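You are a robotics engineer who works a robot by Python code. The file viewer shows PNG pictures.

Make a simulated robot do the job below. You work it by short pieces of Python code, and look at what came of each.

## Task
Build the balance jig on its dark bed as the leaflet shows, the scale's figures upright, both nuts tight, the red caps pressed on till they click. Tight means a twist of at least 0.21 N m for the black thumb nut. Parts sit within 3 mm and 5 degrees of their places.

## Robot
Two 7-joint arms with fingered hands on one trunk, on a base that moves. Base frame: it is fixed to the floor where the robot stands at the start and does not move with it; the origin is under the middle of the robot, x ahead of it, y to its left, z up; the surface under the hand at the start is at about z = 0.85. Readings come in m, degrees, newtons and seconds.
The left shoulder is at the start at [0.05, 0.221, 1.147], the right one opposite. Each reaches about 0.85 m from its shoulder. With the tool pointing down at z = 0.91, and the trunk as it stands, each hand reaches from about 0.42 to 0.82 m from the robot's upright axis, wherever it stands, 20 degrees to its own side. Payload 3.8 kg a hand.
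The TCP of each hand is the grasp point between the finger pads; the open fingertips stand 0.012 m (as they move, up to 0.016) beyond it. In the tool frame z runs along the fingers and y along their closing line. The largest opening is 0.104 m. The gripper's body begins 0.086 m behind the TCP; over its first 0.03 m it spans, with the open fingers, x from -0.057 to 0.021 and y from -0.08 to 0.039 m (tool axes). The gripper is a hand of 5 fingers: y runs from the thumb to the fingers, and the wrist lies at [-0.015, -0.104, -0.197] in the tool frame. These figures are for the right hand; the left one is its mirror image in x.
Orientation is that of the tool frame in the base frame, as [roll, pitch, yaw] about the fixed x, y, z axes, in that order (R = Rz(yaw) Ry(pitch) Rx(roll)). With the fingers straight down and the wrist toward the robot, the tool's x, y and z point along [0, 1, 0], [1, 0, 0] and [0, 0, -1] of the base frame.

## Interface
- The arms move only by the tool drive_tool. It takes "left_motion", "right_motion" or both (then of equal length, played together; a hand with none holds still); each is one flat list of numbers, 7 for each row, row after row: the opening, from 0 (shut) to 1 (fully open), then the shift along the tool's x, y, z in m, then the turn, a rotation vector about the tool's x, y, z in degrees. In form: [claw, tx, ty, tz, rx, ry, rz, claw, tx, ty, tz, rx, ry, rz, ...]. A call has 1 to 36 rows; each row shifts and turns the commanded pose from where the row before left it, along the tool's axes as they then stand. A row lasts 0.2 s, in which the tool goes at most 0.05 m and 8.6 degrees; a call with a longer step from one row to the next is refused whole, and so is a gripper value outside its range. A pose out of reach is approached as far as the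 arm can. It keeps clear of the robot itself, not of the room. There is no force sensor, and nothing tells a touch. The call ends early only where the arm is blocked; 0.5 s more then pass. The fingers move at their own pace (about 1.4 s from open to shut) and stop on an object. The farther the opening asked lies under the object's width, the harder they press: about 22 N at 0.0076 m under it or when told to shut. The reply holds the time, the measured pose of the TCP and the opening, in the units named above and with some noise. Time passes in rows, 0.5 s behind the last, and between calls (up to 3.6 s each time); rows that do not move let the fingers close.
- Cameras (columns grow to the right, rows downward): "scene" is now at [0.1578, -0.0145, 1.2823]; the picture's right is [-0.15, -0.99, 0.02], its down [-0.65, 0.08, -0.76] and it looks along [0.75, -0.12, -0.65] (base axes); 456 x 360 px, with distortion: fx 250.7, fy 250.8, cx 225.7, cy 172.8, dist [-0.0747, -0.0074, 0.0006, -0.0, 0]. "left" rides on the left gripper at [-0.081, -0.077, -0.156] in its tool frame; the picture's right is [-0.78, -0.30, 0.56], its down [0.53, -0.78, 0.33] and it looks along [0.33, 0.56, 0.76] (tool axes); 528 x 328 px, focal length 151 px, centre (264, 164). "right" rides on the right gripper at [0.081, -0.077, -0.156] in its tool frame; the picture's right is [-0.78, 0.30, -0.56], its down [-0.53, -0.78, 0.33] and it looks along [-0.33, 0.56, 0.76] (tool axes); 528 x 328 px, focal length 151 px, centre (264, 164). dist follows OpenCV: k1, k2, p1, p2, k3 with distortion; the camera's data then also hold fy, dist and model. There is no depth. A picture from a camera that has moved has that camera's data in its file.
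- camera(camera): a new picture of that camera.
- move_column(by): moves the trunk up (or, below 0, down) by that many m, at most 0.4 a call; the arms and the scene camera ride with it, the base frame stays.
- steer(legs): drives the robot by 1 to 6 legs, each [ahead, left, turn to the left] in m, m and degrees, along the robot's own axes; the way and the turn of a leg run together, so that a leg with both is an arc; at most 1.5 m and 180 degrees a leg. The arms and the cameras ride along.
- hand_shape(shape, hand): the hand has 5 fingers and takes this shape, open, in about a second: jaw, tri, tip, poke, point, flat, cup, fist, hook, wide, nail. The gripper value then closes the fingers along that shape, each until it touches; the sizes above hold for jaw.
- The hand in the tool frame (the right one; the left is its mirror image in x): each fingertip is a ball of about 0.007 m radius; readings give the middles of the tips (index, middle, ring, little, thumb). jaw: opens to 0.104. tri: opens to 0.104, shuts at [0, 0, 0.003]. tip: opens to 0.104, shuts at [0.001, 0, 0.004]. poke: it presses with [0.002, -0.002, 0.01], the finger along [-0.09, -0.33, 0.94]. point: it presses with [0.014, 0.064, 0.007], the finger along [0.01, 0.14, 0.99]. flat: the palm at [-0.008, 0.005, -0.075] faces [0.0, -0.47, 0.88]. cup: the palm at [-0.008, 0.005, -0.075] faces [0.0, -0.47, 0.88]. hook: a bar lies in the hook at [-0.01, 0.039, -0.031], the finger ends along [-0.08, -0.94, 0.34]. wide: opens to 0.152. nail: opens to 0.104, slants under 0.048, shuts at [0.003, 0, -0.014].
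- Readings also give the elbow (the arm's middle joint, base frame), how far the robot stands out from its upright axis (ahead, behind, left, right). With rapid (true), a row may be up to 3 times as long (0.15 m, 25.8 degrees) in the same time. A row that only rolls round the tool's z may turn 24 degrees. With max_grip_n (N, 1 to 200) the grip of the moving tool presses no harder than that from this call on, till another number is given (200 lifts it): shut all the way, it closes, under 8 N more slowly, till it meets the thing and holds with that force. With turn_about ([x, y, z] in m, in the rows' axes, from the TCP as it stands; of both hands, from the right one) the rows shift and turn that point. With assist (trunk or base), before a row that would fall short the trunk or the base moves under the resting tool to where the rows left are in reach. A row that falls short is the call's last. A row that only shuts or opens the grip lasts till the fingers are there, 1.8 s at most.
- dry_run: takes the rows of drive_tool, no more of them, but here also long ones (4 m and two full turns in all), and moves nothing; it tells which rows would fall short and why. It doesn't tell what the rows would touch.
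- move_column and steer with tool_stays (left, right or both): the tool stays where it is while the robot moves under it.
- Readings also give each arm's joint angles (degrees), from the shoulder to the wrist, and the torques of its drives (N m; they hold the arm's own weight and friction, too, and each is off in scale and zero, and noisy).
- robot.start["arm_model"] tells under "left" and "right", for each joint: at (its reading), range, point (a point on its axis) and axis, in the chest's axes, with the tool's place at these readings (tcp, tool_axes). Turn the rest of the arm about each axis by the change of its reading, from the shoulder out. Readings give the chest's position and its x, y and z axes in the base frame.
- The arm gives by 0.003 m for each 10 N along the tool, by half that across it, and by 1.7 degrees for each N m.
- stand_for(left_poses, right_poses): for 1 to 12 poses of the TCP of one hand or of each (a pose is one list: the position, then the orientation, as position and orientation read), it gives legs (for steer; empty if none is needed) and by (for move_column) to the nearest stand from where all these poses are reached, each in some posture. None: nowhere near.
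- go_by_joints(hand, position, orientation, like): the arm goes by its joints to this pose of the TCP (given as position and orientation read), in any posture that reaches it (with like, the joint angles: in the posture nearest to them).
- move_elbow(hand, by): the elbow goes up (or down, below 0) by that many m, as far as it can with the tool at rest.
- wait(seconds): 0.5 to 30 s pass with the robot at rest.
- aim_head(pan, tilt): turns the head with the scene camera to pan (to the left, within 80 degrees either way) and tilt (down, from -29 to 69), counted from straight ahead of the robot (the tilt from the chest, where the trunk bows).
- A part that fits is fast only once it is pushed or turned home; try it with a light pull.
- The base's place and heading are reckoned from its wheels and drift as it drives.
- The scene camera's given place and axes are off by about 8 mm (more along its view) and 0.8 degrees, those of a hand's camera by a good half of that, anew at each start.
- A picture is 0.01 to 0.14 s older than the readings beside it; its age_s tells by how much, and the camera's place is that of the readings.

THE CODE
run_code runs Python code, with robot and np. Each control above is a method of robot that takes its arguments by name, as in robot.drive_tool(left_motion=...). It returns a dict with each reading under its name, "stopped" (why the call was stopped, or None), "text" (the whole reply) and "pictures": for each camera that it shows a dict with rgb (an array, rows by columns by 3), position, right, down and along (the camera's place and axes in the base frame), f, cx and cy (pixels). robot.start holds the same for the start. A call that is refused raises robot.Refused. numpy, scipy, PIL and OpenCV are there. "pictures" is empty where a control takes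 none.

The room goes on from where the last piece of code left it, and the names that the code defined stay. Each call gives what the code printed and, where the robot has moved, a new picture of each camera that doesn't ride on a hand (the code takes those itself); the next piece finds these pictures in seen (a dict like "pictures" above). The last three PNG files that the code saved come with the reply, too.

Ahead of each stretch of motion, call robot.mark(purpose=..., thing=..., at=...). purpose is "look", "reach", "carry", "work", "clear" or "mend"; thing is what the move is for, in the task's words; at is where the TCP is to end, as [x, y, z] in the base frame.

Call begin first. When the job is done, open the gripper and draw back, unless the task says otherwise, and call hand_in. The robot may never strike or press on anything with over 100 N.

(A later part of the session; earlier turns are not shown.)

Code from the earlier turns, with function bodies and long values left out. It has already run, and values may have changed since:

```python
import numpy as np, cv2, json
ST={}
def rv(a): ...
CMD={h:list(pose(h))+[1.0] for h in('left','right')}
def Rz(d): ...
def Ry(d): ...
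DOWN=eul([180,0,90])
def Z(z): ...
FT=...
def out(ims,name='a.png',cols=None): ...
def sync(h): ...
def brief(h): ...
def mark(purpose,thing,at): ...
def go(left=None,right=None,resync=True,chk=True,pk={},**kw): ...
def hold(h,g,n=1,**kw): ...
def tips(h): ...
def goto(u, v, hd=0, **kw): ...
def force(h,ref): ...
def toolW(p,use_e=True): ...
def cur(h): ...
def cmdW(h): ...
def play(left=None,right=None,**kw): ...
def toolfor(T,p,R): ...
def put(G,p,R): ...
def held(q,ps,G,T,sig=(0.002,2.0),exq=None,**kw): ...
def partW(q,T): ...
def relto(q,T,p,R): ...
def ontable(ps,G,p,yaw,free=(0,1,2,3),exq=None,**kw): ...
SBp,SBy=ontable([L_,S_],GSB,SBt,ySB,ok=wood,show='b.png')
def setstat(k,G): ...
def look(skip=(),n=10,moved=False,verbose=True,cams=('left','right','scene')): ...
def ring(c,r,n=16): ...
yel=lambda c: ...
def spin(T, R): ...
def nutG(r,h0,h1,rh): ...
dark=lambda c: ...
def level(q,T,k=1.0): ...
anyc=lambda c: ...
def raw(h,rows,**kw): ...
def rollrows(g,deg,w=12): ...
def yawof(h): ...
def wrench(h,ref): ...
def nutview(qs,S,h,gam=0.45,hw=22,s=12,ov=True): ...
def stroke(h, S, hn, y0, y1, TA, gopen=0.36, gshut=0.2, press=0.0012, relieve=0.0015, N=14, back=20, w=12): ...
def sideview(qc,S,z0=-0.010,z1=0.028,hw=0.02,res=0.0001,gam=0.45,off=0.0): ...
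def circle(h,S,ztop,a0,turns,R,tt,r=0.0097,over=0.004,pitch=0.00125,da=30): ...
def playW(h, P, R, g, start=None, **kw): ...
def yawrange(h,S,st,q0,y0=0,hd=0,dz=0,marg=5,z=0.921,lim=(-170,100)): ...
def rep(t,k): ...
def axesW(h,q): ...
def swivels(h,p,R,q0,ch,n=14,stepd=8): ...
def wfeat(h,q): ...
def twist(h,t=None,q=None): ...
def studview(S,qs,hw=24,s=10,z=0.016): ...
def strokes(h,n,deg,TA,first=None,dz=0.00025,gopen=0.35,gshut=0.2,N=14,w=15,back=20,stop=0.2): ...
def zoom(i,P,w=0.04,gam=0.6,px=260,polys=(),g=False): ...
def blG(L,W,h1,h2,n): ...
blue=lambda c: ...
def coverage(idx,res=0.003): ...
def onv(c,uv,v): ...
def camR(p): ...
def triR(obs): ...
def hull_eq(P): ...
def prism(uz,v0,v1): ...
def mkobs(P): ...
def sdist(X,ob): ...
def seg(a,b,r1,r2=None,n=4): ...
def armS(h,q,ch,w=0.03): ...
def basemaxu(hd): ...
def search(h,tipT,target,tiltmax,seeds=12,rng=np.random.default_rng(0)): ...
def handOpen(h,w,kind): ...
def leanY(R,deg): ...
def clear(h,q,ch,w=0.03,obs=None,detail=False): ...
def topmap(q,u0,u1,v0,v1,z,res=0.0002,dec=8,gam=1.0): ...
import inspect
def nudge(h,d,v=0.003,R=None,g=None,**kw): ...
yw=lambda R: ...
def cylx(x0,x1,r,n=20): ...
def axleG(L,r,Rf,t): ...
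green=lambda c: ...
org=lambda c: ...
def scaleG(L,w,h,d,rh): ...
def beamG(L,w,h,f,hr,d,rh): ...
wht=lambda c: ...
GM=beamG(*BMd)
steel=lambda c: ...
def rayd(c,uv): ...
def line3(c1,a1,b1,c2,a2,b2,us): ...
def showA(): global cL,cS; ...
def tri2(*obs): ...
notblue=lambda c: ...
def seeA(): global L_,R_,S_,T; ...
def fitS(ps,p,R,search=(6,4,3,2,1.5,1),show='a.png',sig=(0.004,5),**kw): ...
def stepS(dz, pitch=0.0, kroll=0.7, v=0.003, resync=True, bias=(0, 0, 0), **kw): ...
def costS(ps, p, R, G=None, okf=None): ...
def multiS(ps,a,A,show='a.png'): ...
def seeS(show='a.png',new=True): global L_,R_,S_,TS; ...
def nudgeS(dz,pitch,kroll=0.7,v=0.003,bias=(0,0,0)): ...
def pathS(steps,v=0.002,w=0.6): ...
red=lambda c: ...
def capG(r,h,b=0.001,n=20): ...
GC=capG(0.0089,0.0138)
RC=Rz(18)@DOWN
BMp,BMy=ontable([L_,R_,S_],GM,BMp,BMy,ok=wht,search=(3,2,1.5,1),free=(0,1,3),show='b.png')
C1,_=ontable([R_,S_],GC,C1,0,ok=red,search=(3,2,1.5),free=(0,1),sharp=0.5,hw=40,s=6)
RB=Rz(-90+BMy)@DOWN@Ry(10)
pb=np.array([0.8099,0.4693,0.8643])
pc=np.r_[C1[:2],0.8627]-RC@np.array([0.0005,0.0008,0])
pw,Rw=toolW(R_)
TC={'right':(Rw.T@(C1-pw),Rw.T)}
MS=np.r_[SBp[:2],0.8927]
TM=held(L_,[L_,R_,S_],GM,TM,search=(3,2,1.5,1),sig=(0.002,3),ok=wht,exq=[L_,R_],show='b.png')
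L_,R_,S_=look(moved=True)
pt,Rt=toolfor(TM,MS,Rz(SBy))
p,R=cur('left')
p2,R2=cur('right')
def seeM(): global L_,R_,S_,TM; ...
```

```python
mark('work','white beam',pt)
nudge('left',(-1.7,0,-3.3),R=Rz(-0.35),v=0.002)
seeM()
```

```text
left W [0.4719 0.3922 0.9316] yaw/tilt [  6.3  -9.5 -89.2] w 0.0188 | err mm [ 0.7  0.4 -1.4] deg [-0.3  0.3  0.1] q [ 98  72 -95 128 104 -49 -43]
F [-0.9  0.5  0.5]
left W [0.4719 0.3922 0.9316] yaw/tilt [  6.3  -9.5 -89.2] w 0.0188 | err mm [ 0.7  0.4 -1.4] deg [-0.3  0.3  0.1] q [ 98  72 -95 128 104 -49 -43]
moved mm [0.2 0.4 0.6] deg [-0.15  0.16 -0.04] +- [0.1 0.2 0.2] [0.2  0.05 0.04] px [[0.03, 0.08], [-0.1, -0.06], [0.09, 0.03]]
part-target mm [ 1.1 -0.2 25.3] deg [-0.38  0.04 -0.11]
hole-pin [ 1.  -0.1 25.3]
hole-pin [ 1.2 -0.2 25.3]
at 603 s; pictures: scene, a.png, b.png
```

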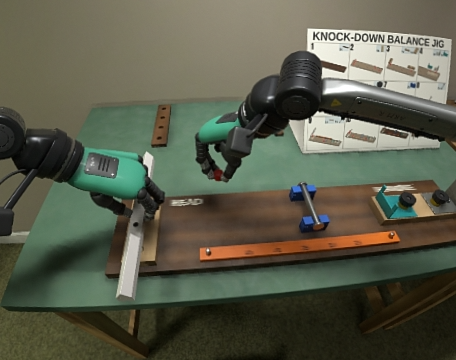

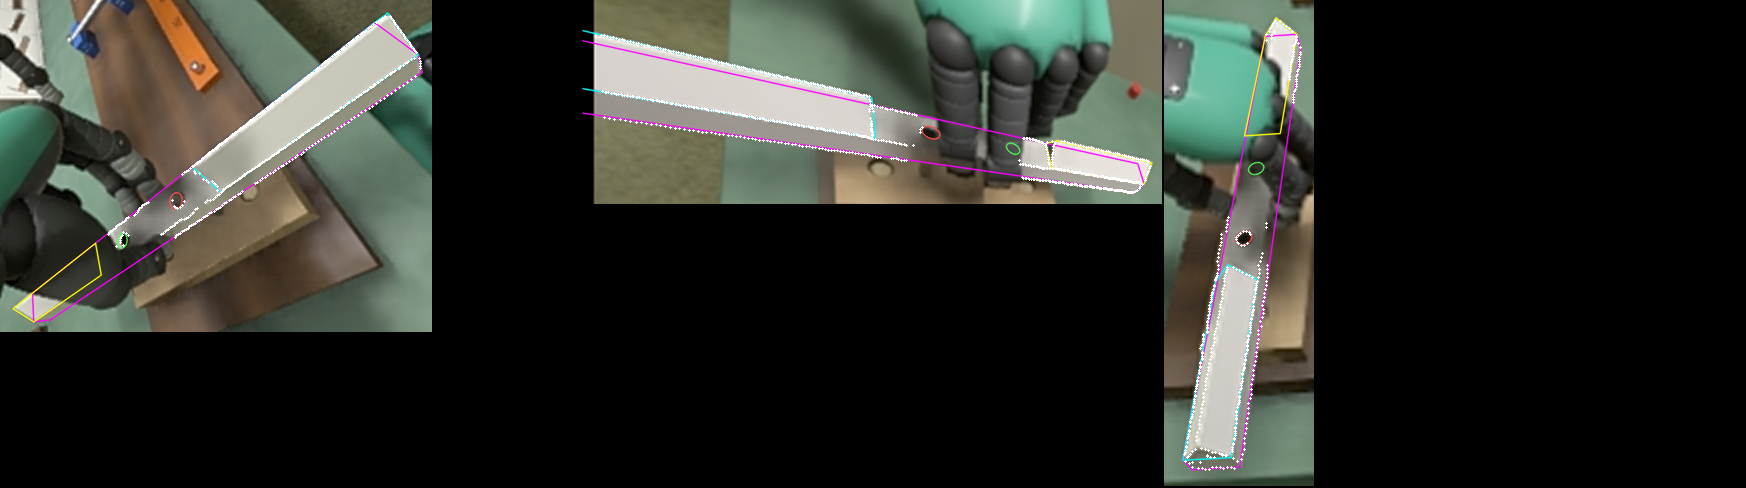

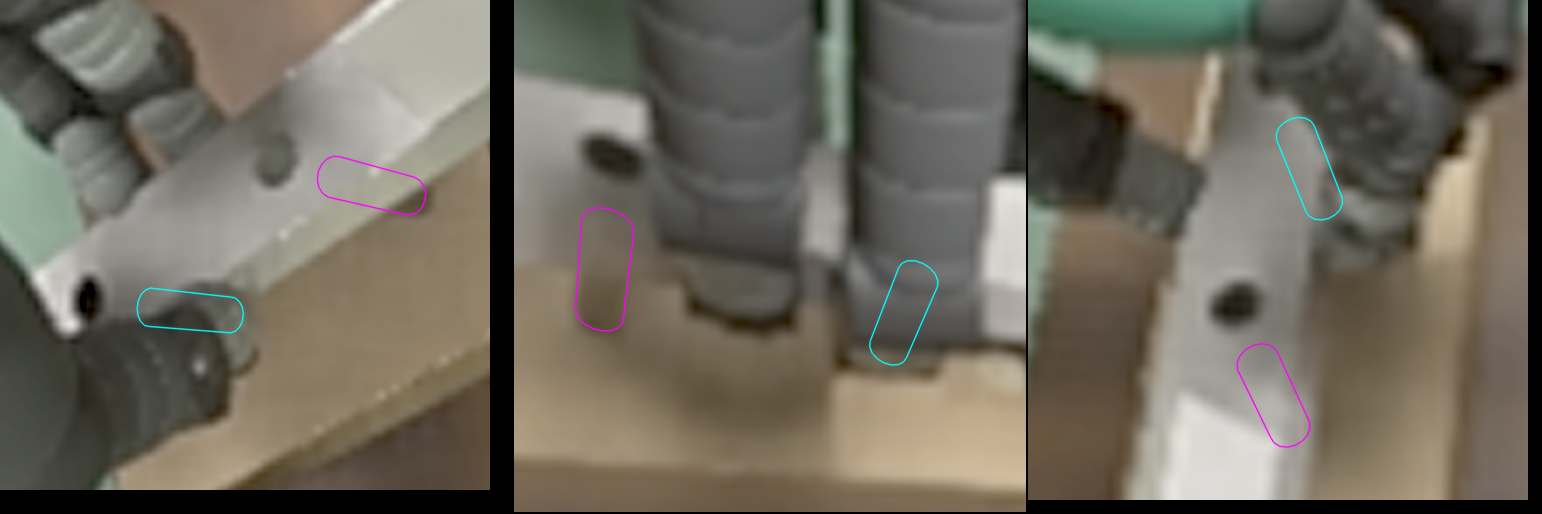

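```python
p,R=cmdW('left');ref=dict(ST)
go(left=[(p+np.array([-0.0007,0.0001,-0.002]),R),(p+np.array([-0.0007,0.0001,-0.007]),R)],resync=False,chk=False,pk=dict(v=0.002,blend=0.0005));print(force('left',ref)[0].round(1))
seeM()
```

```text
left W [0.4732 0.3922 0.925 ] yaw/tilt [  6.3  -9.5 -89.2] w 0.0192 | err mm [ 1.3  0.5 -1.1] deg [-0.3  0.3  0. ] q [ 97  72 -95 128 104 -48 -44]
[-0.3  1.2  0.2]
moved mm [-0.3 -0.5 -0.4] deg [-0.6   0.44  0.62] +- [0.1 0.2 0.2] [0.21 0.06 0.04] px [[0.03, 0.06], [-0.1, -0.05], [0.11, 0.06]]
part-target mm [ 0.4 -0.2 17.9] deg [-0.91  0.63  0.5 ]
hole-pin [ 0.3 -0.4 18.2]
hole-pin [ 0.5  0.  17.7]
at 605 s; pictures: scene, a.png, b.png
```

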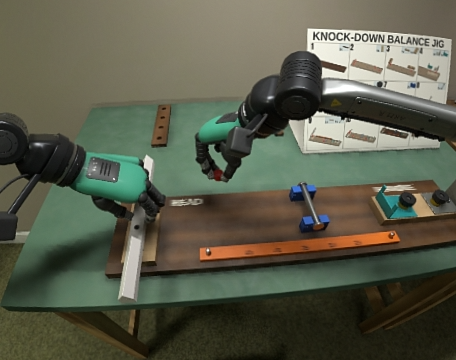

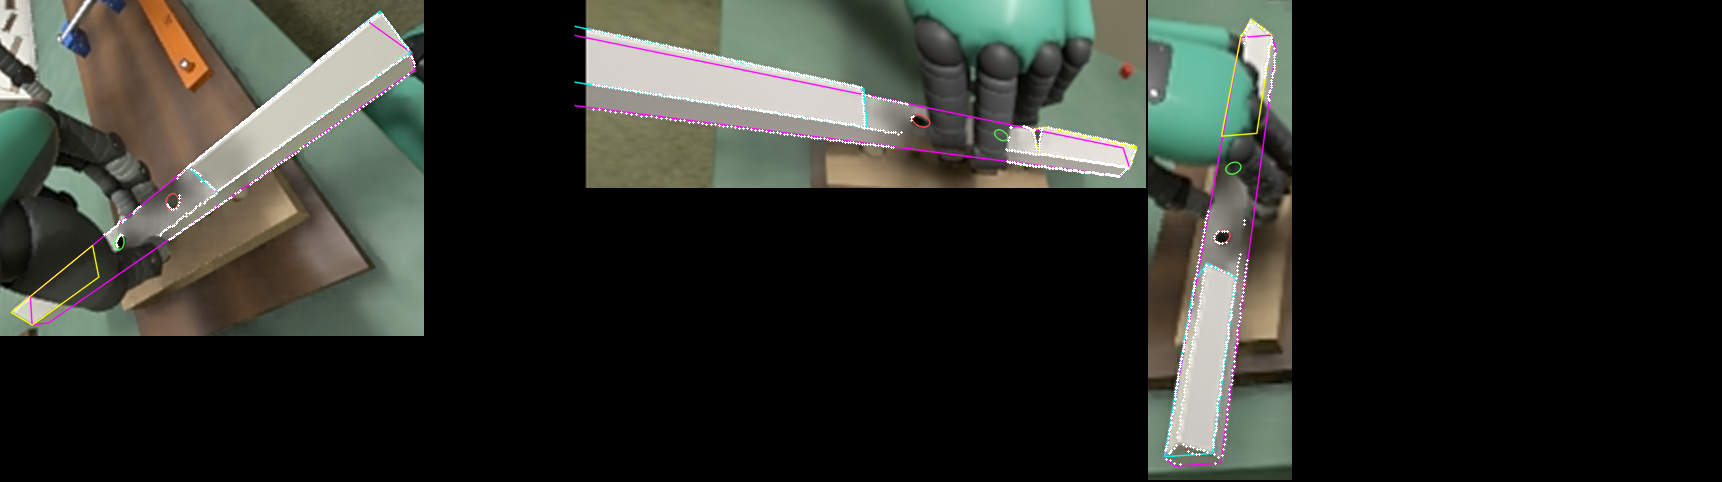

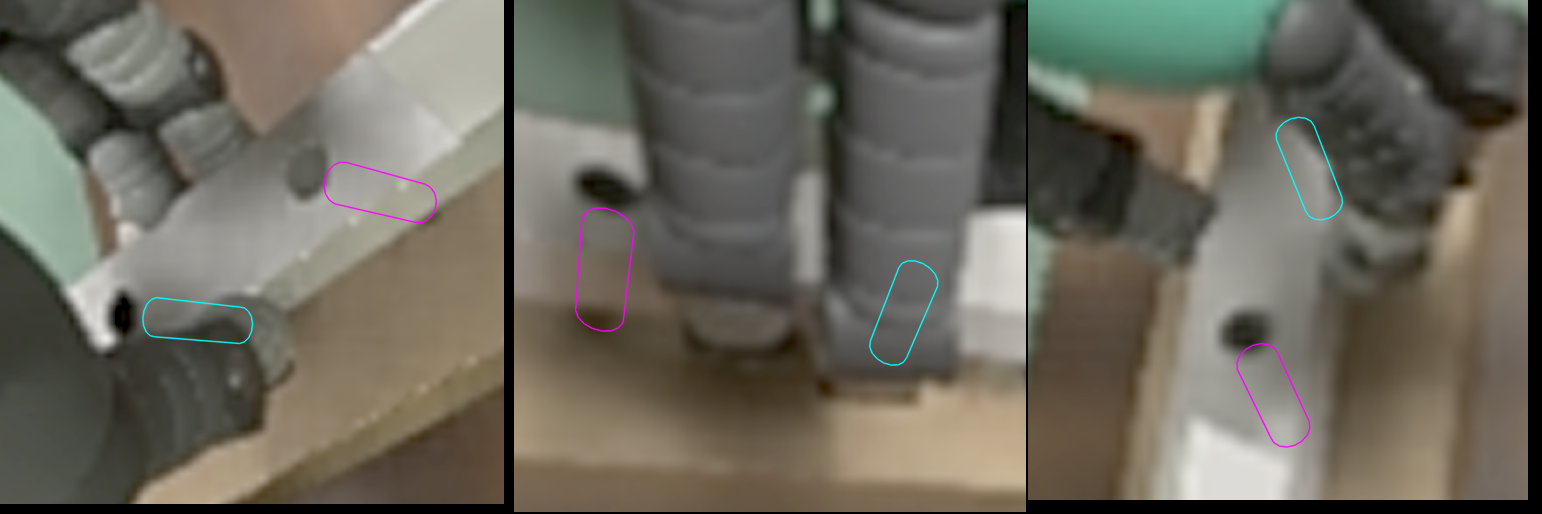

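```python
nudge('left',(-0.3,0.1,-18.5),R=rv(np.radians([0.5,-0.4,-0.4])),v=0.004)
seeM()
```

```text
left W [0.473  0.3937 0.9058] yaw/tilt [  7.2  -9.5 -89.6] w 0.0195 | err mm [ 1.7  1.5 -1.5] deg [-0.3  0.1  0. ] q [ 95  71 -96 128 101 -47 -45]
F [ 0.7 -0.9 -1.8]
left W [0.473  0.3937 0.9058] yaw/tilt [  7.2  -9.5 -89.6] w 0.0195 | err mm [ 1.7  1.5 -1.5] deg [-0.3  0.1  0. ] q [ 95  71 -96 128 101 -47 -45]
moved mm [ 0.2 -0.4 -0.2] deg [ 0.24 -0.14 -0.33] +- [0.1 0.2 0.2] [0.21 0.06 0.04] px [[0.09, 0.13], [-0.06, -0.06], [0.3, -0.02]]
part-target mm [ 0.4  0.7 -0.9] deg [-0.24 -0.08 -0.44]
hole-pin [ 0.3  0.9 -0.9]
hole-pin [ 0.5  0.5 -0.8]
at 607 s; pictures: scene, a.png, b.png
```

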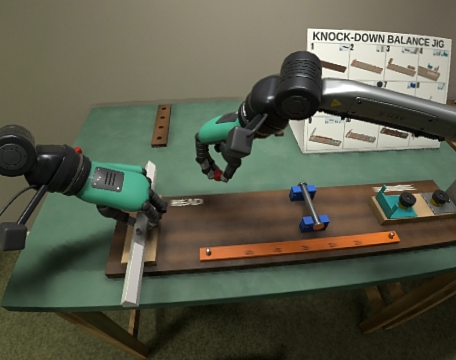

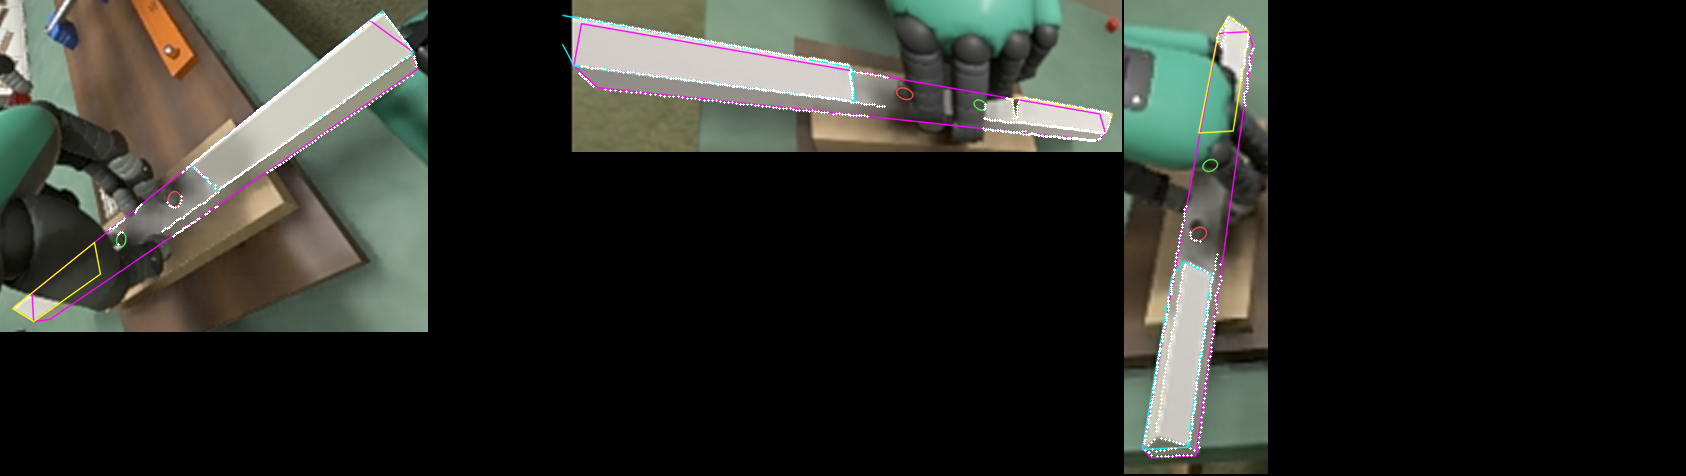

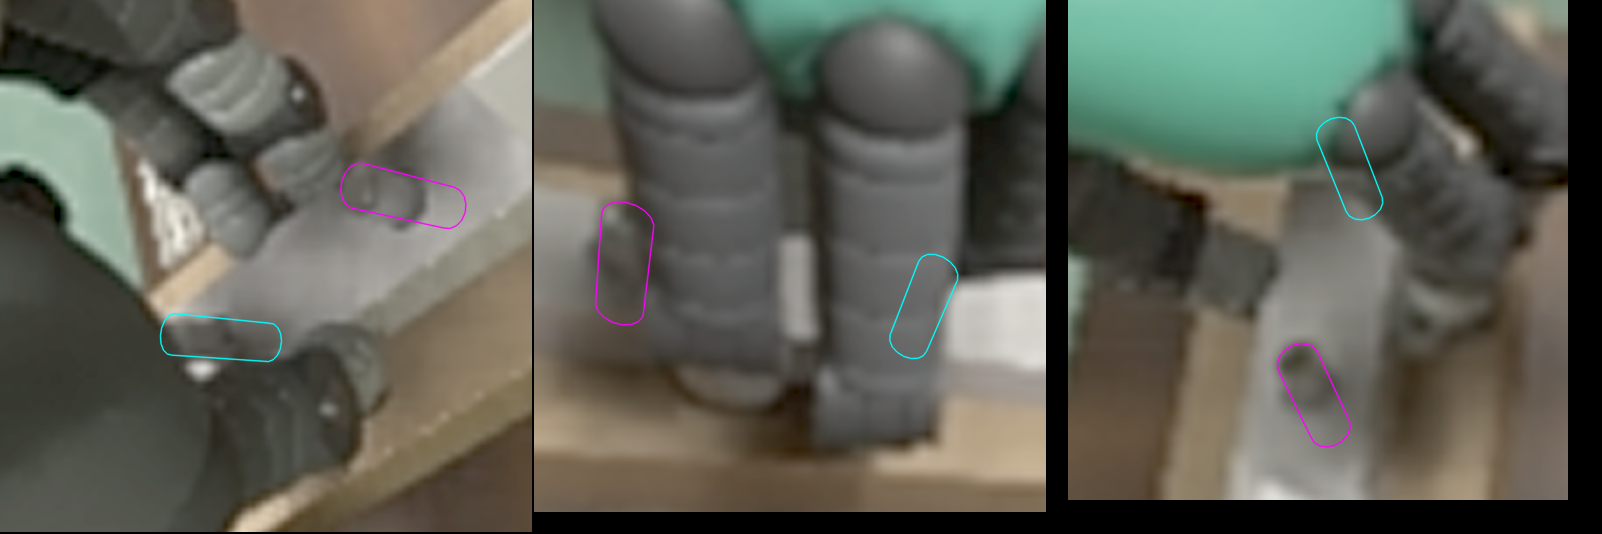

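```python
C2=np.r_[FT['red2'][0][:2],0.8515];RC2=Rz(-25)@DOWN;pc2=np.r_[C2[:2],0.8627]-RC2@np.array([0,0.0008,0])
p,R=cur('left');mark('clear','white beam',p+Z(0.06))
sync('left');hold('left',0.33,2)
go(left=[(p+Z(0.05),R,0.33)],pk=dict(v=0.02))
L_,R_,S_=look(verbose=False)
MSseen=ontable([L_,R_,S_],GM,MS,SBy,ok=wht,search=(3,2,1.5,1),free=(0,1,2,3),show='b.png')
pinG=lambda r,h:([np.vstack([ring([0,0,0],r,14),ring([0,0,h-0.001],r,14),ring([0,0,h],r-0.001,14)])],[])
BP=[MS+Rz(SBy)@[s_*0.0239,0,0.0135] for s_ in(-1,1)]
out([zoom(q,P_+Z(0.004),w=0.016,px=200,polys=put(pinG(0.0035,0.0092),P_,np.eye(3))[0]) for P_ in BP for q in(L_,R_,S_)],'c.png',cols=3)
mark('reach','red cap',pc2)
go(left=[([0.60,0.52,0.955],Rz(-55)@DOWN,0.3),(pc2+Z(0.05),RC2,0.3),(pc2+Z(0.027),RC2,0.3)],pk=dict(v=0.035,blend=0.025))
FT['red2'][1]='gone'
LB_,RB_,SB_=L_,R_,S_
L_,R_,S_=look(verbose=False)
C2,_=ontable([L_,S_],GC,C2,0,ok=red,search=(4,3,2,1.5),free=(0,1),sharp=0.5,hw=40,s=6)
```

```text
left W [0.4726 0.3937 0.9066] yaw/tilt [  7.1  -9.6 -89.8] w 0.0343 | err mm [0.1 0.  0.5] deg [-0. -0.  0.] q [ 95  72 -96 128 101 -47 -44]
left W [0.4713 0.3933 0.9568] yaw/tilt [  7.2  -9.6 -89.8] w 0.0345 | err mm [-1.3 -0.3  0.6] deg [ 0.1 -0.1 -0. ] q [ 99  72 -91 129 106 -53 -42]
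pos [0.4724 0.3933 0.894 ] yaw -0.15 moved mm [-0.  -0.2  1.3] -0.74 +- [0.2 0.2 0.2] px [[0.14, 0.22], [-0.13, 0.24], [0.14, 0.01]]
left W [0.7359 0.6127 0.8878] yaw/tilt [  0.1   0.1 -25.2] w 0.0323 | err mm [ 2.  -1.  -1.9] deg [ 0.1  0.  -0.2] q [ 94  54 -96  66 103 -45 -19]
pos [0.7352 0.6134 0.8515] yaw 0.0 moved mm [0.5 0.1 0. ] 0.0 +- [0.4 0.3] px [[-0.0, -0.02], [-0.03, 0.02]]
at 612 s; pictures: scene, b.png, c.png, a.png
```

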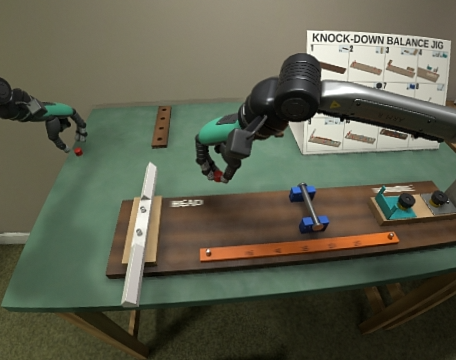

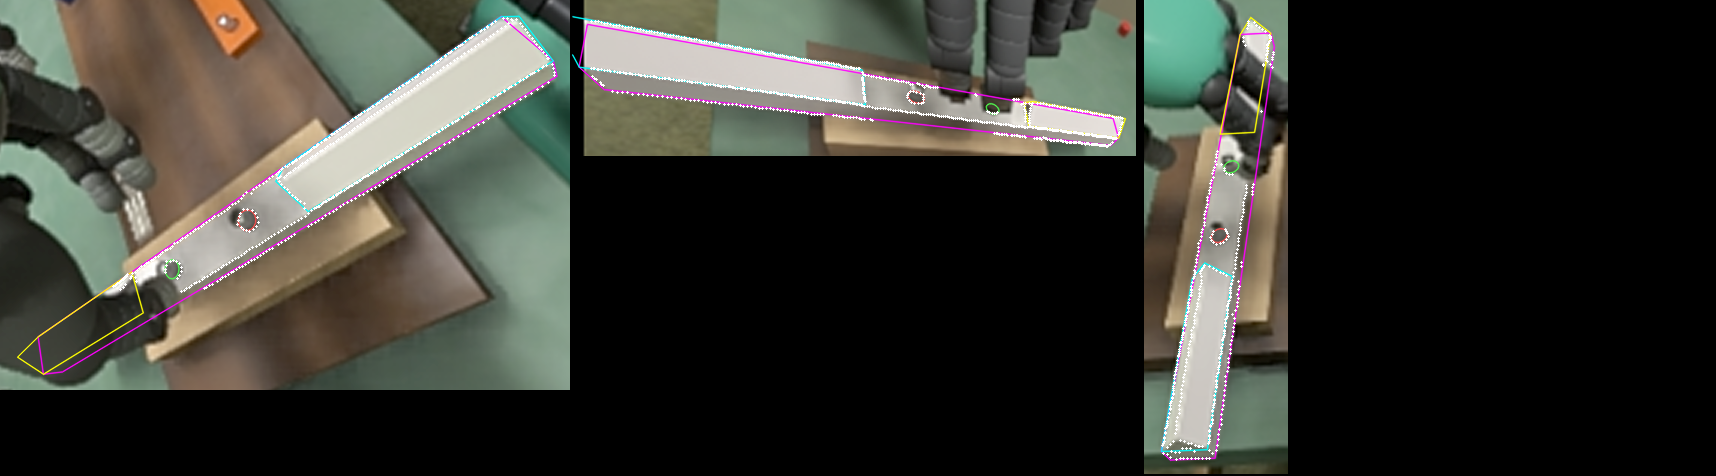

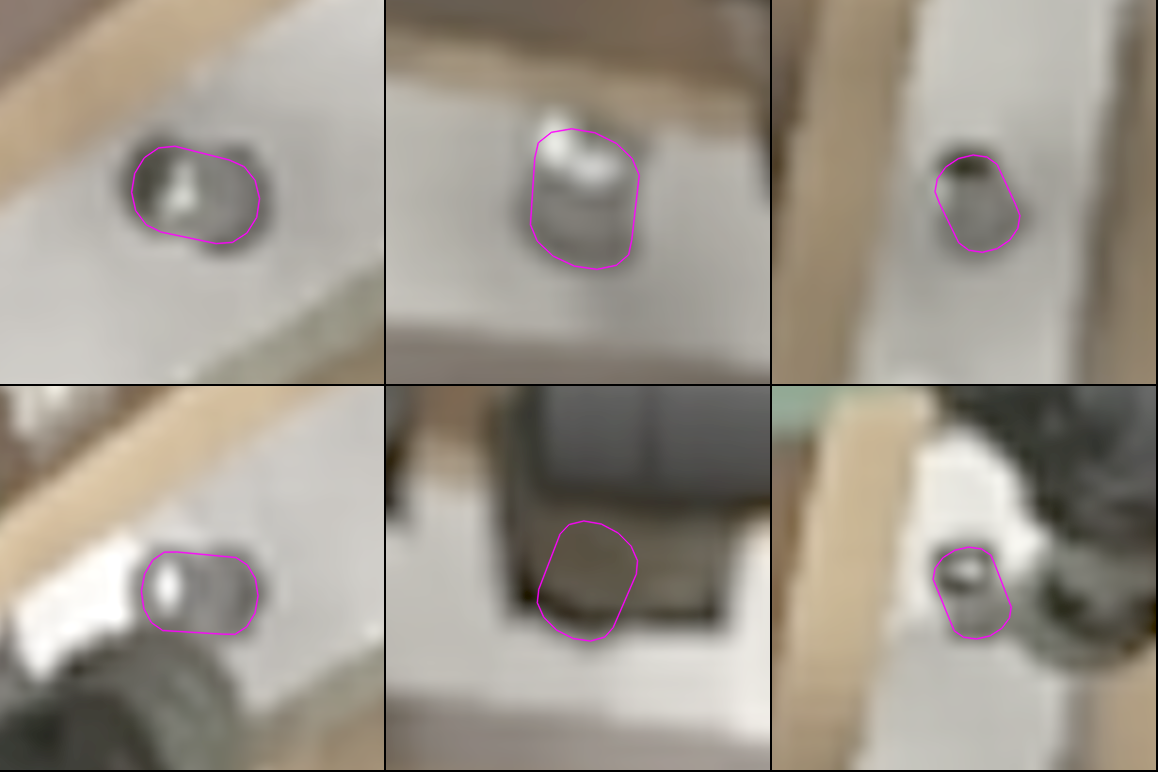

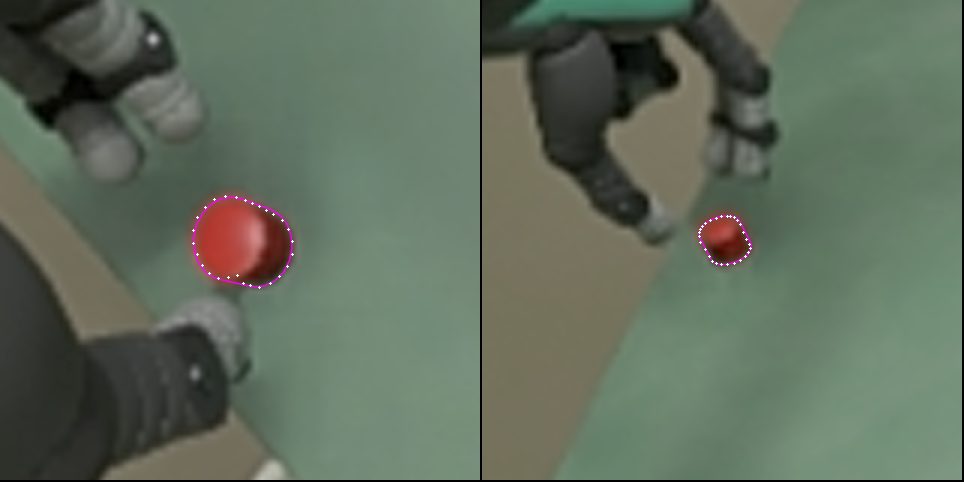

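```python
pc2=np.r_[C2[:2],0.8627]-RC2@np.array([-0.0003,0.0008,0])
go(left=[(pc2+Z(0.014),RC2,0.27),(pc2,RC2,0.25)],pk=dict(v=0.008,blend=0.002))
hold('left',0.08,2,max_grip_n=18);print(tips('left')[[0,1,4]])
L_,R_,S_=look(verbose=False)
pw,Rw=toolW(L_);TC['left']=(Rw.T@(C2-pw),Rw.T)
BP=[np.r_[(MS+Rz(SBy)@[s_*0.0239,0,0])[:2],0.9067] for s_ in(-1,1)]
def captool(h,P,Rt):
    # tool pose with the cap's bottom centre at P
    return np.array(P)-Rt@TC[h][0]
Rr=Rz(66)@DOWN;pr=captool('right',BP[0],Rr)
mark('carry','red cap',pr)
p,R=cur('left')
go(left=[(p+Z(0.04),R),([0.62,0.57,0.93],Rz(-50)@DOWN),([0.50,0.53,0.925],Rz(-75)@DOWN)],right=[(pr+np.array([0.01,-0.03,0.04]),Rr),(pr+Z(0.03),Rr),(pr+Z(0.015),Rr)],pk=dict(v=0.03,blend=0.015))
def seeC(h,P,new=True,sig=([0.0015,0.0015,0.0015],[3,3,0.1]),ph=0.0098):
    global L_,R_,S_
    if new: L_,R_,S_=look(verbose=False)
    q=L_ if h=='left' else R_
    TC[h]=held(q,[L_,R_,S_],GC,TC[h],search=(2.5,2,1.5),sig=sig,ok=red,exq=[],sharp=0.5,hw=22,s=12,gam=0.6)
    a,A=partW(q,TC[h]);print('cap-seat mm',((a-P)*1e3).round(1),'axis',np.degrees(A[:2,2]).round(1),'in hand',(TC[h][0]*1e3).round(1))
    out([zoom(k,P+Z(0.008),w=0.022,px=260,polys=put(pinG(0.0035,ph),P,np.eye(3))[0]) for k in(L_,R_,S_)],'b.png')
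    return a,A
a,A=seeC('right',BP[0])
```

```text
left W [0.7338 0.6129 0.8636] yaw/tilt [  0.3  -0.1 -25. ] w 0.0253 | err mm [-0.8 -1.1  0.9] deg [ 0.3 -0.1  0. ] q [ 91  53 -96  65 102 -42 -18]
left W [0.7337 0.613  0.864 ] yaw/tilt [  0.3  -0.1 -25. ] w 0.012 | err mm [-0.9 -1.   1.3] deg [ 0.3 -0.2  0. ] q [ 91  53 -96  65 102 -42 -18]
[[-0.009   0.0094  0.0027]
 [ 0.0087  0.0134  0.0031]
 [-0.0004 -0.0124  0.003 ]]
left W [0.5002 0.5297 0.9273] yaw/tilt [  0.1  -0.2 -74.7] w 0.0111 | err mm [ 0.2 -0.3  2.3] deg [-0.  -0.2  0.3] q [ 92  84 -88 114 116 -61 -52]
right W [0.4482 0.3945 0.9316] yaw/tilt [ 0.1  0.2 66.1] w 0.0113 | err mm [-0.   2.2 -0.2] deg [-0.   0.2  0.1] q [  89   23  -86  116 -115   61 -149]
moved mm [0.4 0.  0. ] deg [-0.8  -0.45 -0.  ] +- [0.8 0.7 1.2] [2.77 2.87 0.1 ] px [[0.0, -0.0], [-0.0, -0.01], [0.01, -0.01]]
cap-seat mm [-0.1  1.1 14.8] axis [-0.9  1.1] in hand [-0.3  1.1 10.1]
at 618 s; pictures: scene, a.png, b.png
```

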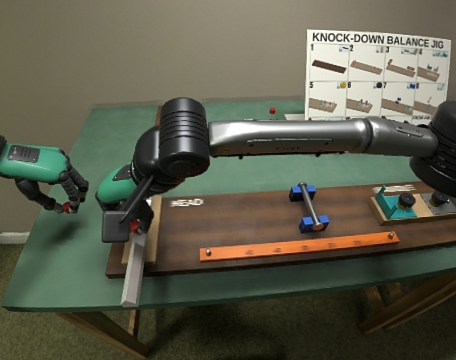

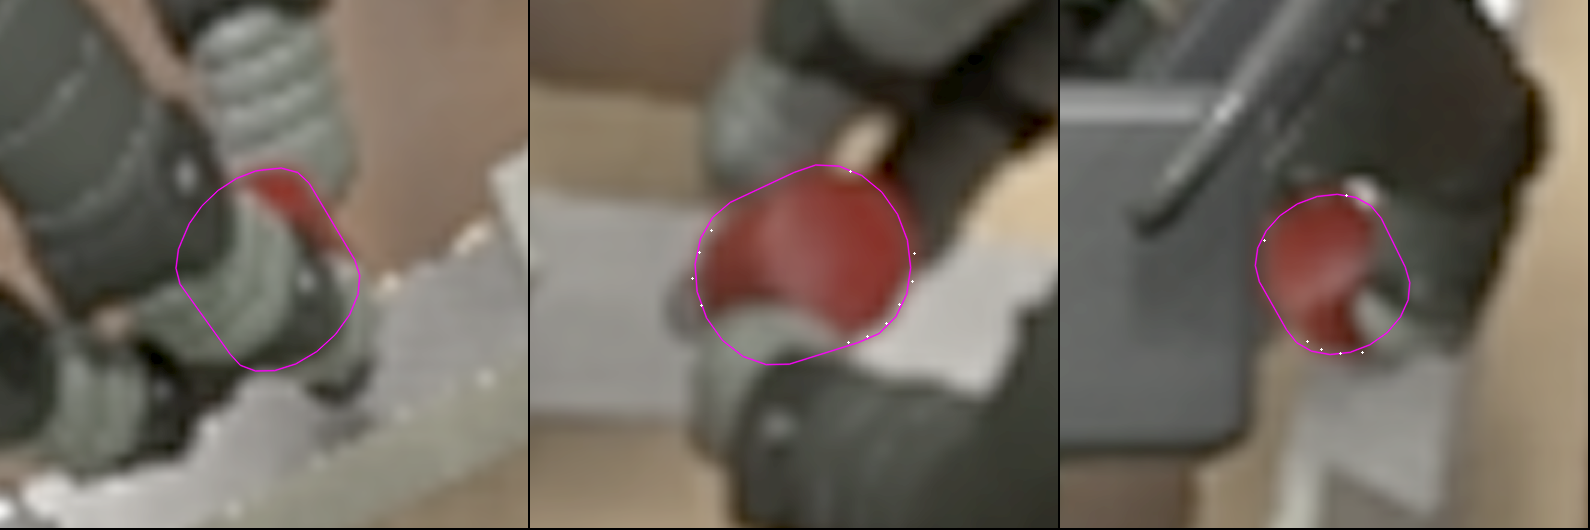

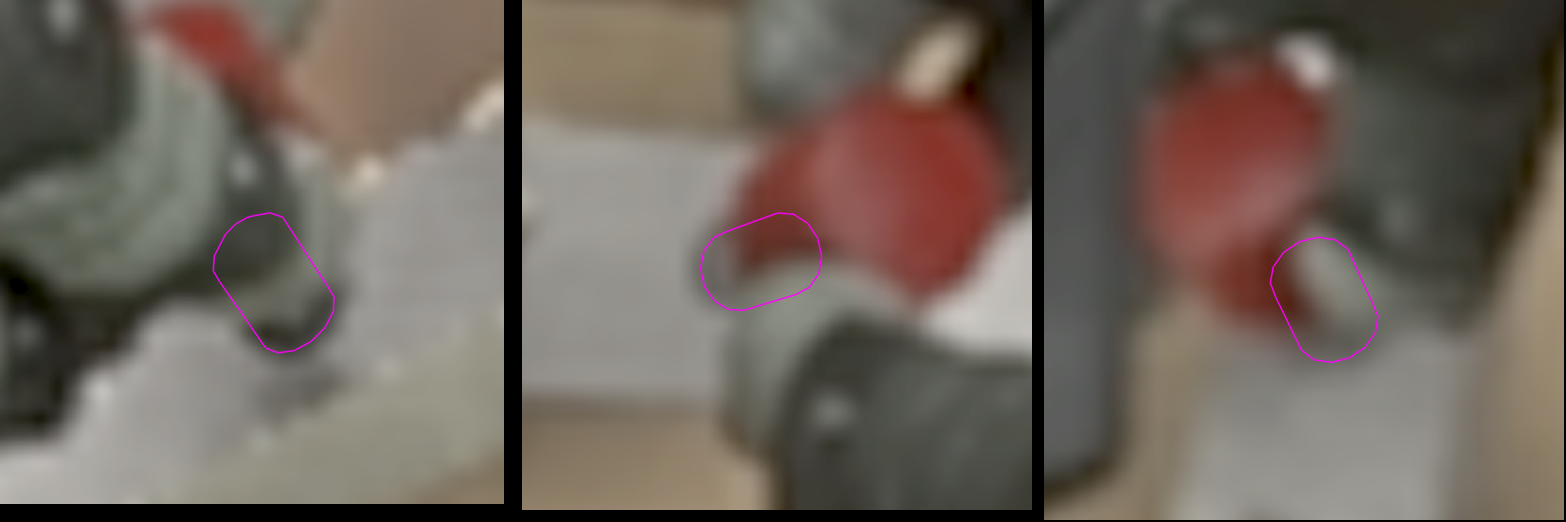

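```python
mark('work','red cap',pr)
nudge('right',(0.1,-1.0,-3.3),v=0.002)
a,A=seeC('right',BP[0])
```

```text
right W [0.4477 0.3908 0.9266] yaw/tilt [ 0.   0.3 66.1] w 0.0105 | err mm [-0.1  0.5 -1.9] deg [-0.   0.1  0.1] q [  89   23  -87  116 -115   61 -149]
F [ 0.3  0.7 -0.4]
right W [0.4477 0.3908 0.9266] yaw/tilt [ 0.   0.3 66.1] w 0.0105 | err mm [-0.1  0.5 -1.9] deg [-0.   0.1  0.1] q [  89   23  -87  116 -115   61 -149]
moved mm [ 0.2 -0.1  0.1] deg [-0.29  0.09 -0.  ] +- [0.9 0.8 1.3] [2.76 2.89 0.1 ] px [[0.0, -0.0], [0.0, -0.0], [0.01, -0.0]]
cap-seat mm [ 0.8 -0.5 11. ] axis [-1.   1.2] in hand [-0.5  1.1 10. ]
at 619 s; pictures: scene, a.png, b.png
```

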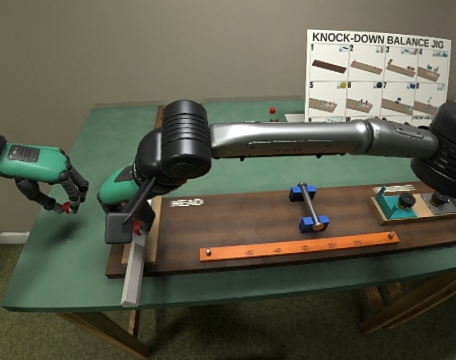

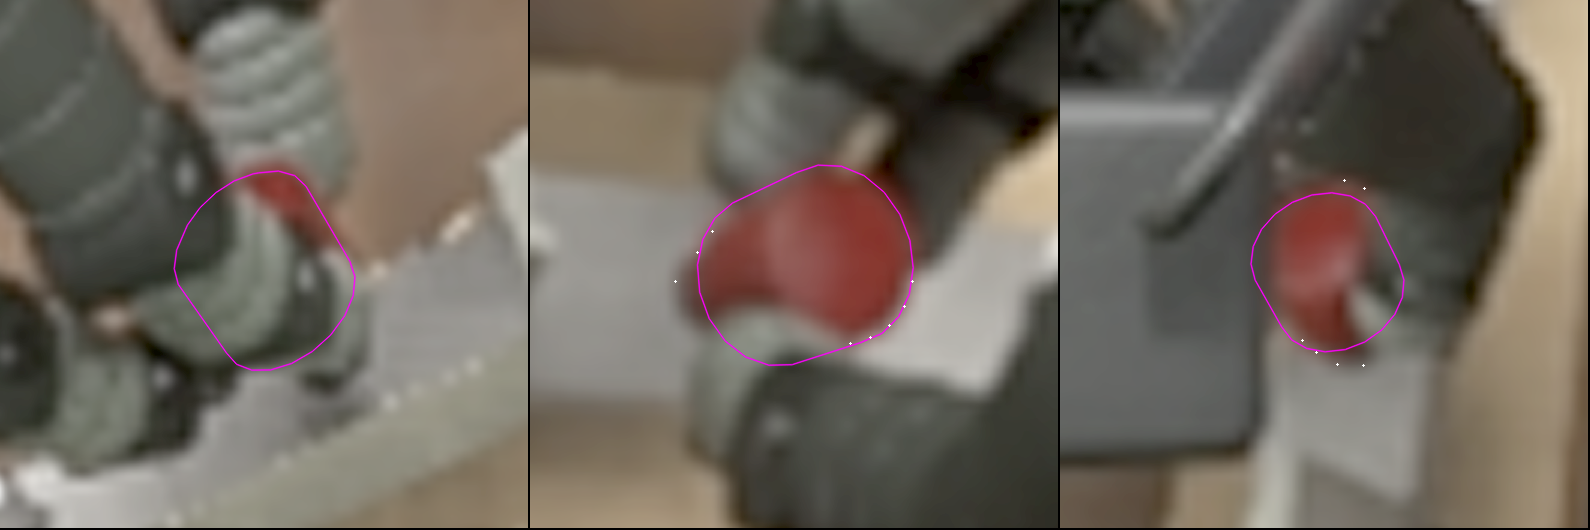

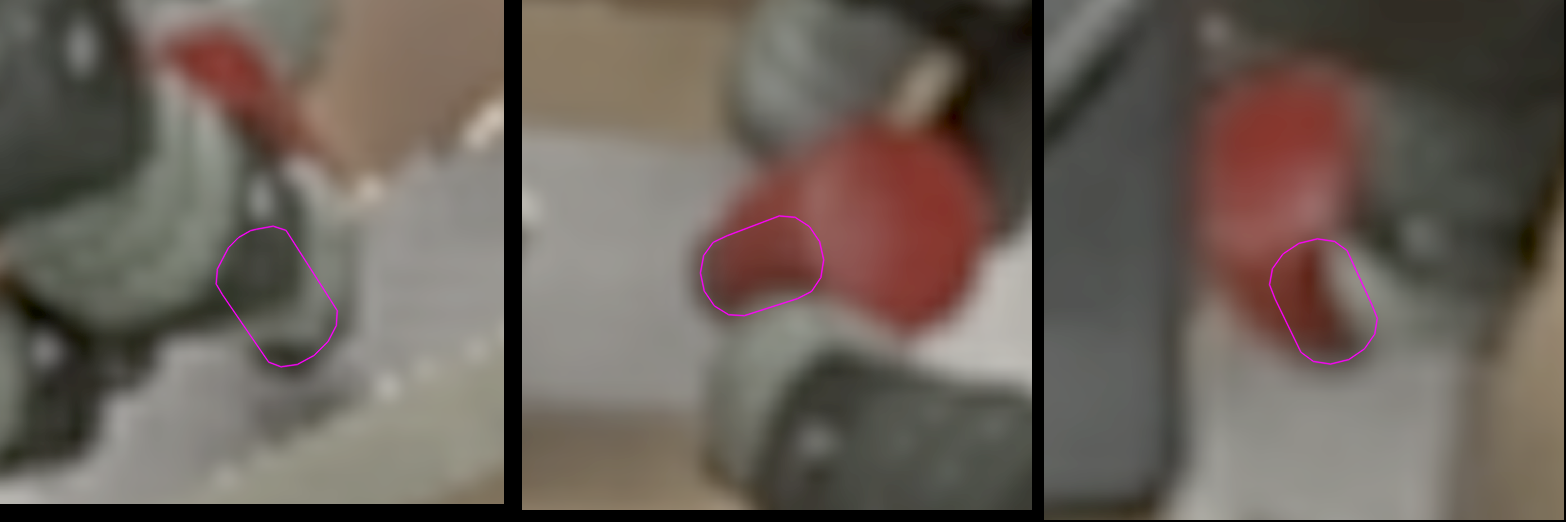

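```python
p,R=cmdW('right');REF=dict(ST)
go(right=[(p+np.array([-0.0006,0.0004,-0.0008]),R),(p+np.array([-0.0006,0.0004,-0.0055]),R)],resync=False,chk=False,pk=dict(v=0.0015,blend=0.0005));print(force('right',REF)[0].round(1))
a,A=seeC('right',BP[0]);print(tips('right')[[0,1,4]])
```

```text
right W [0.4473 0.393  0.9235] yaw/tilt [ 0.2  0.1 66.1] w 0.0103 | err mm [-0.5  1.3 -0.5] deg [-0.1  0.2  0.1] q [  88   23  -87  116 -116   60 -149]
[-0.5 -0.3  0.5]
moved mm [-0.2 -0.2 -0.2] deg [-0.49 -0.32 -0.  ] +- [0.8 0.7 1.3] [2.72 2.86 0.1 ] px [[-0.0, 0.0], [-0.01, -0.0], [0.01, -0.01]]
cap-seat mm [-0.8 -0.2  6.1] axis [-1.2  1.8] in hand [-0.5  0.9 10.1]
[[ 0.0084  0.0106  0.0044]
 [-0.0078  0.012   0.0037]
 [-0.0004 -0.0131  0.0027]]
at 620 s; pictures: scene, a.png, b.png
```

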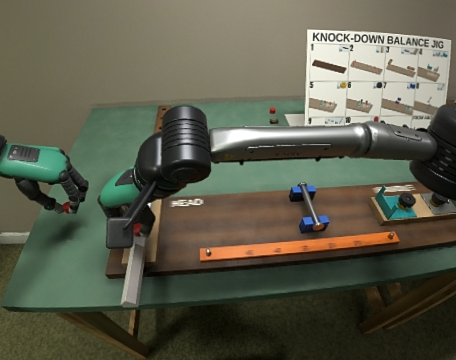

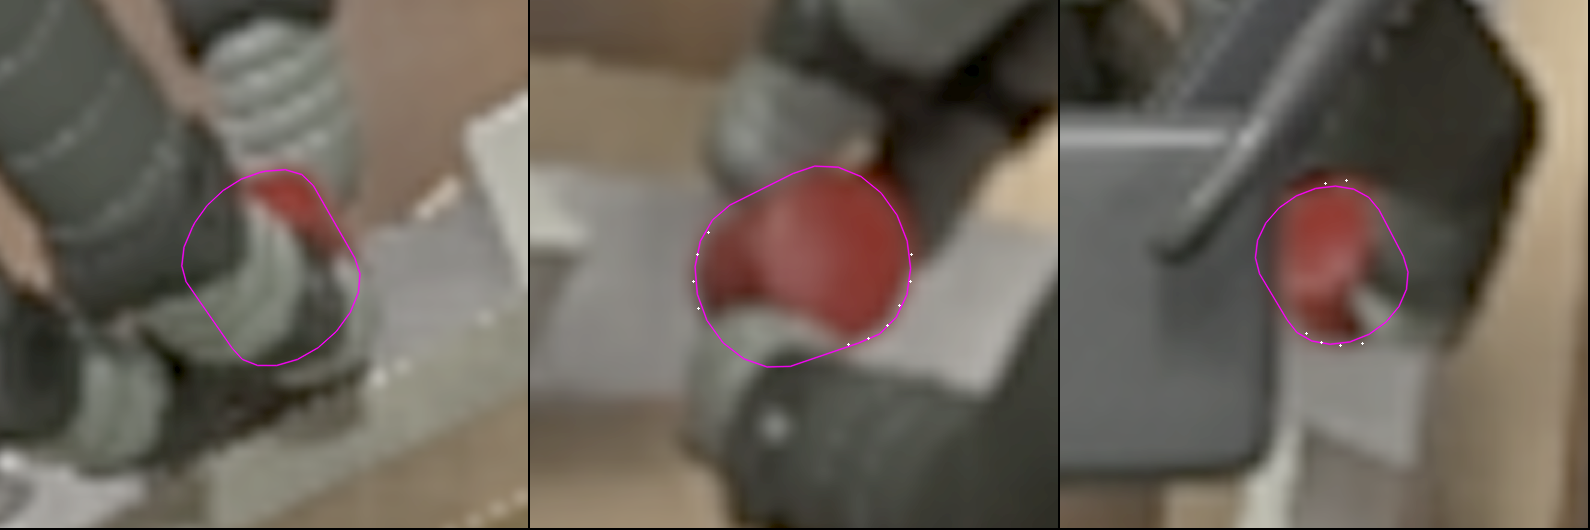

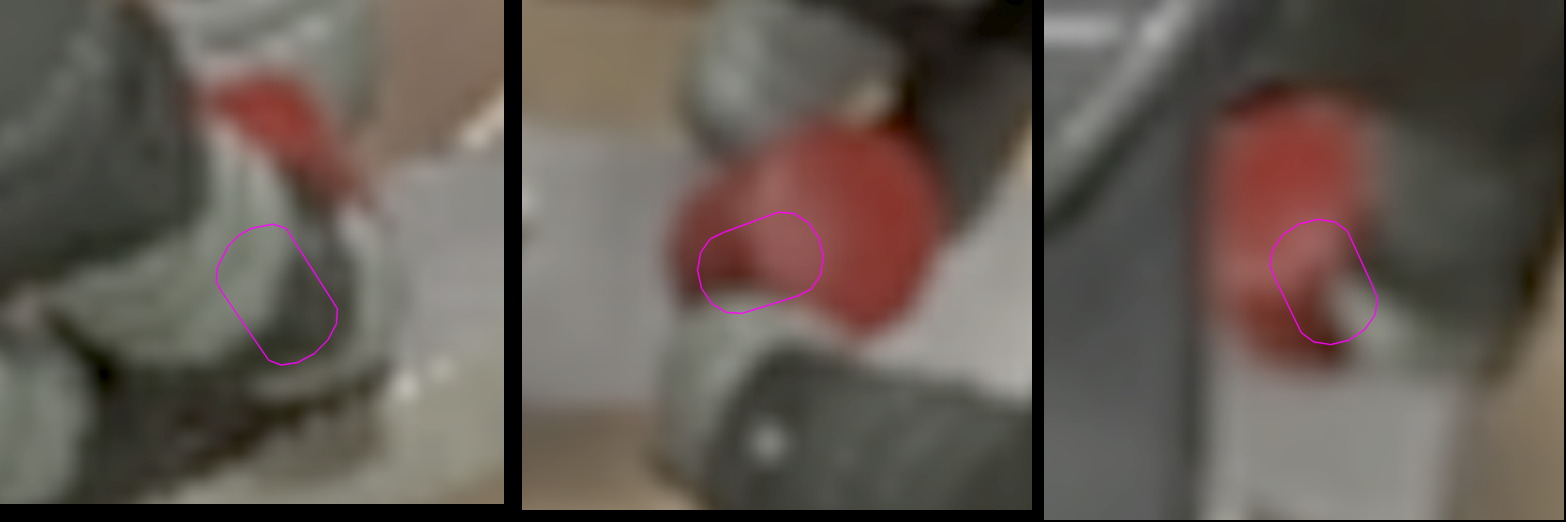

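```python
for k in range(2):
    nudge('right',(0.3 if k==0 else 0,0,-3.5),v=0.002);print('  Ftot',force('right',REF)[0].round(1))
    a,A=seeC('right',BP[0],sig=([0.001,0.001,0.002],[3,3,0.1]));print(tips('right')[[0,1,4]])
```

```text
right W [0.4475 0.3917 0.9197] yaw/tilt [ 0.   0.1 66.1] w 0.0103 | err mm [-0.2  0.6 -0.3] deg [-0.1  0.1  0.1] q [  88   23  -88  116 -116   60 -149]
F [0.4 0.3 0.2]
right W [0.4475 0.3917 0.9197] yaw/tilt [ 0.   0.1 66.1] w 0.0103 | err mm [-0.2  0.6 -0.3] deg [-0.1  0.1  0.1] q [  88   23  -88  116 -116   60 -149]
  Ftot [-0.1  0.1  0.7]
moved mm [-0.  -0.1 -0. ] deg [-0.35 -0.08 -0.  ] +- [0.8 0.6 1.3] [2.61 2.86 0.1 ] px [[0.0, 0.0], [-0.01, -0.0], [0.0, -0.01]]
cap-seat mm [-0.5 -0.3  2.8] axis [-1.3  2.1] in hand [-0.4  0.8 10.2]
[[ 0.0084  0.0106  0.0044]
 [-0.0078  0.012   0.0037]
 [-0.0004 -0.0131  0.0027]]
right W [0.4484 0.3913 0.9176] yaw/tilt [ 0.2  0.  66. ] w 0.0114 | err mm [ 0.9 -0.4  1.1] deg [-0.   0.   0.1] q [  88   23  -88  116 -117   60 -149]
F [ 0.3  1.2 -4.4]
right W [0.4484 0.3913 0.9176] yaw/tilt [ 0.2  0.  66. ] w 0.0114 | err mm [ 0.9 -0.4  1.1] deg [-0.   0.   0.1] q [  88   23  -88  116 -117   60 -149]
  Ftot [ 0.2  1.3 -3.7]
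moved mm [ 0.1 -0.3  0.3] deg [ 0.32  0.38 -0.  ] +- [0.7 0.6 1.3] [2.57 2.84 0.1 ] px [[0.0, 0.0], [0.01, 0.01], [-0.0, 0.01]]
cap-seat mm [ 0.1 -0.3  1.6] axis [-1.   1.5] in hand [-0.6  0.6  9.9]
[[ 0.0079  0.0101  0.0028]
 [-0.0076  0.011   0.0028]
 [ 0.     -0.013   0.0028]]
at 622 s; pictures: scene, a.png, b.png
```

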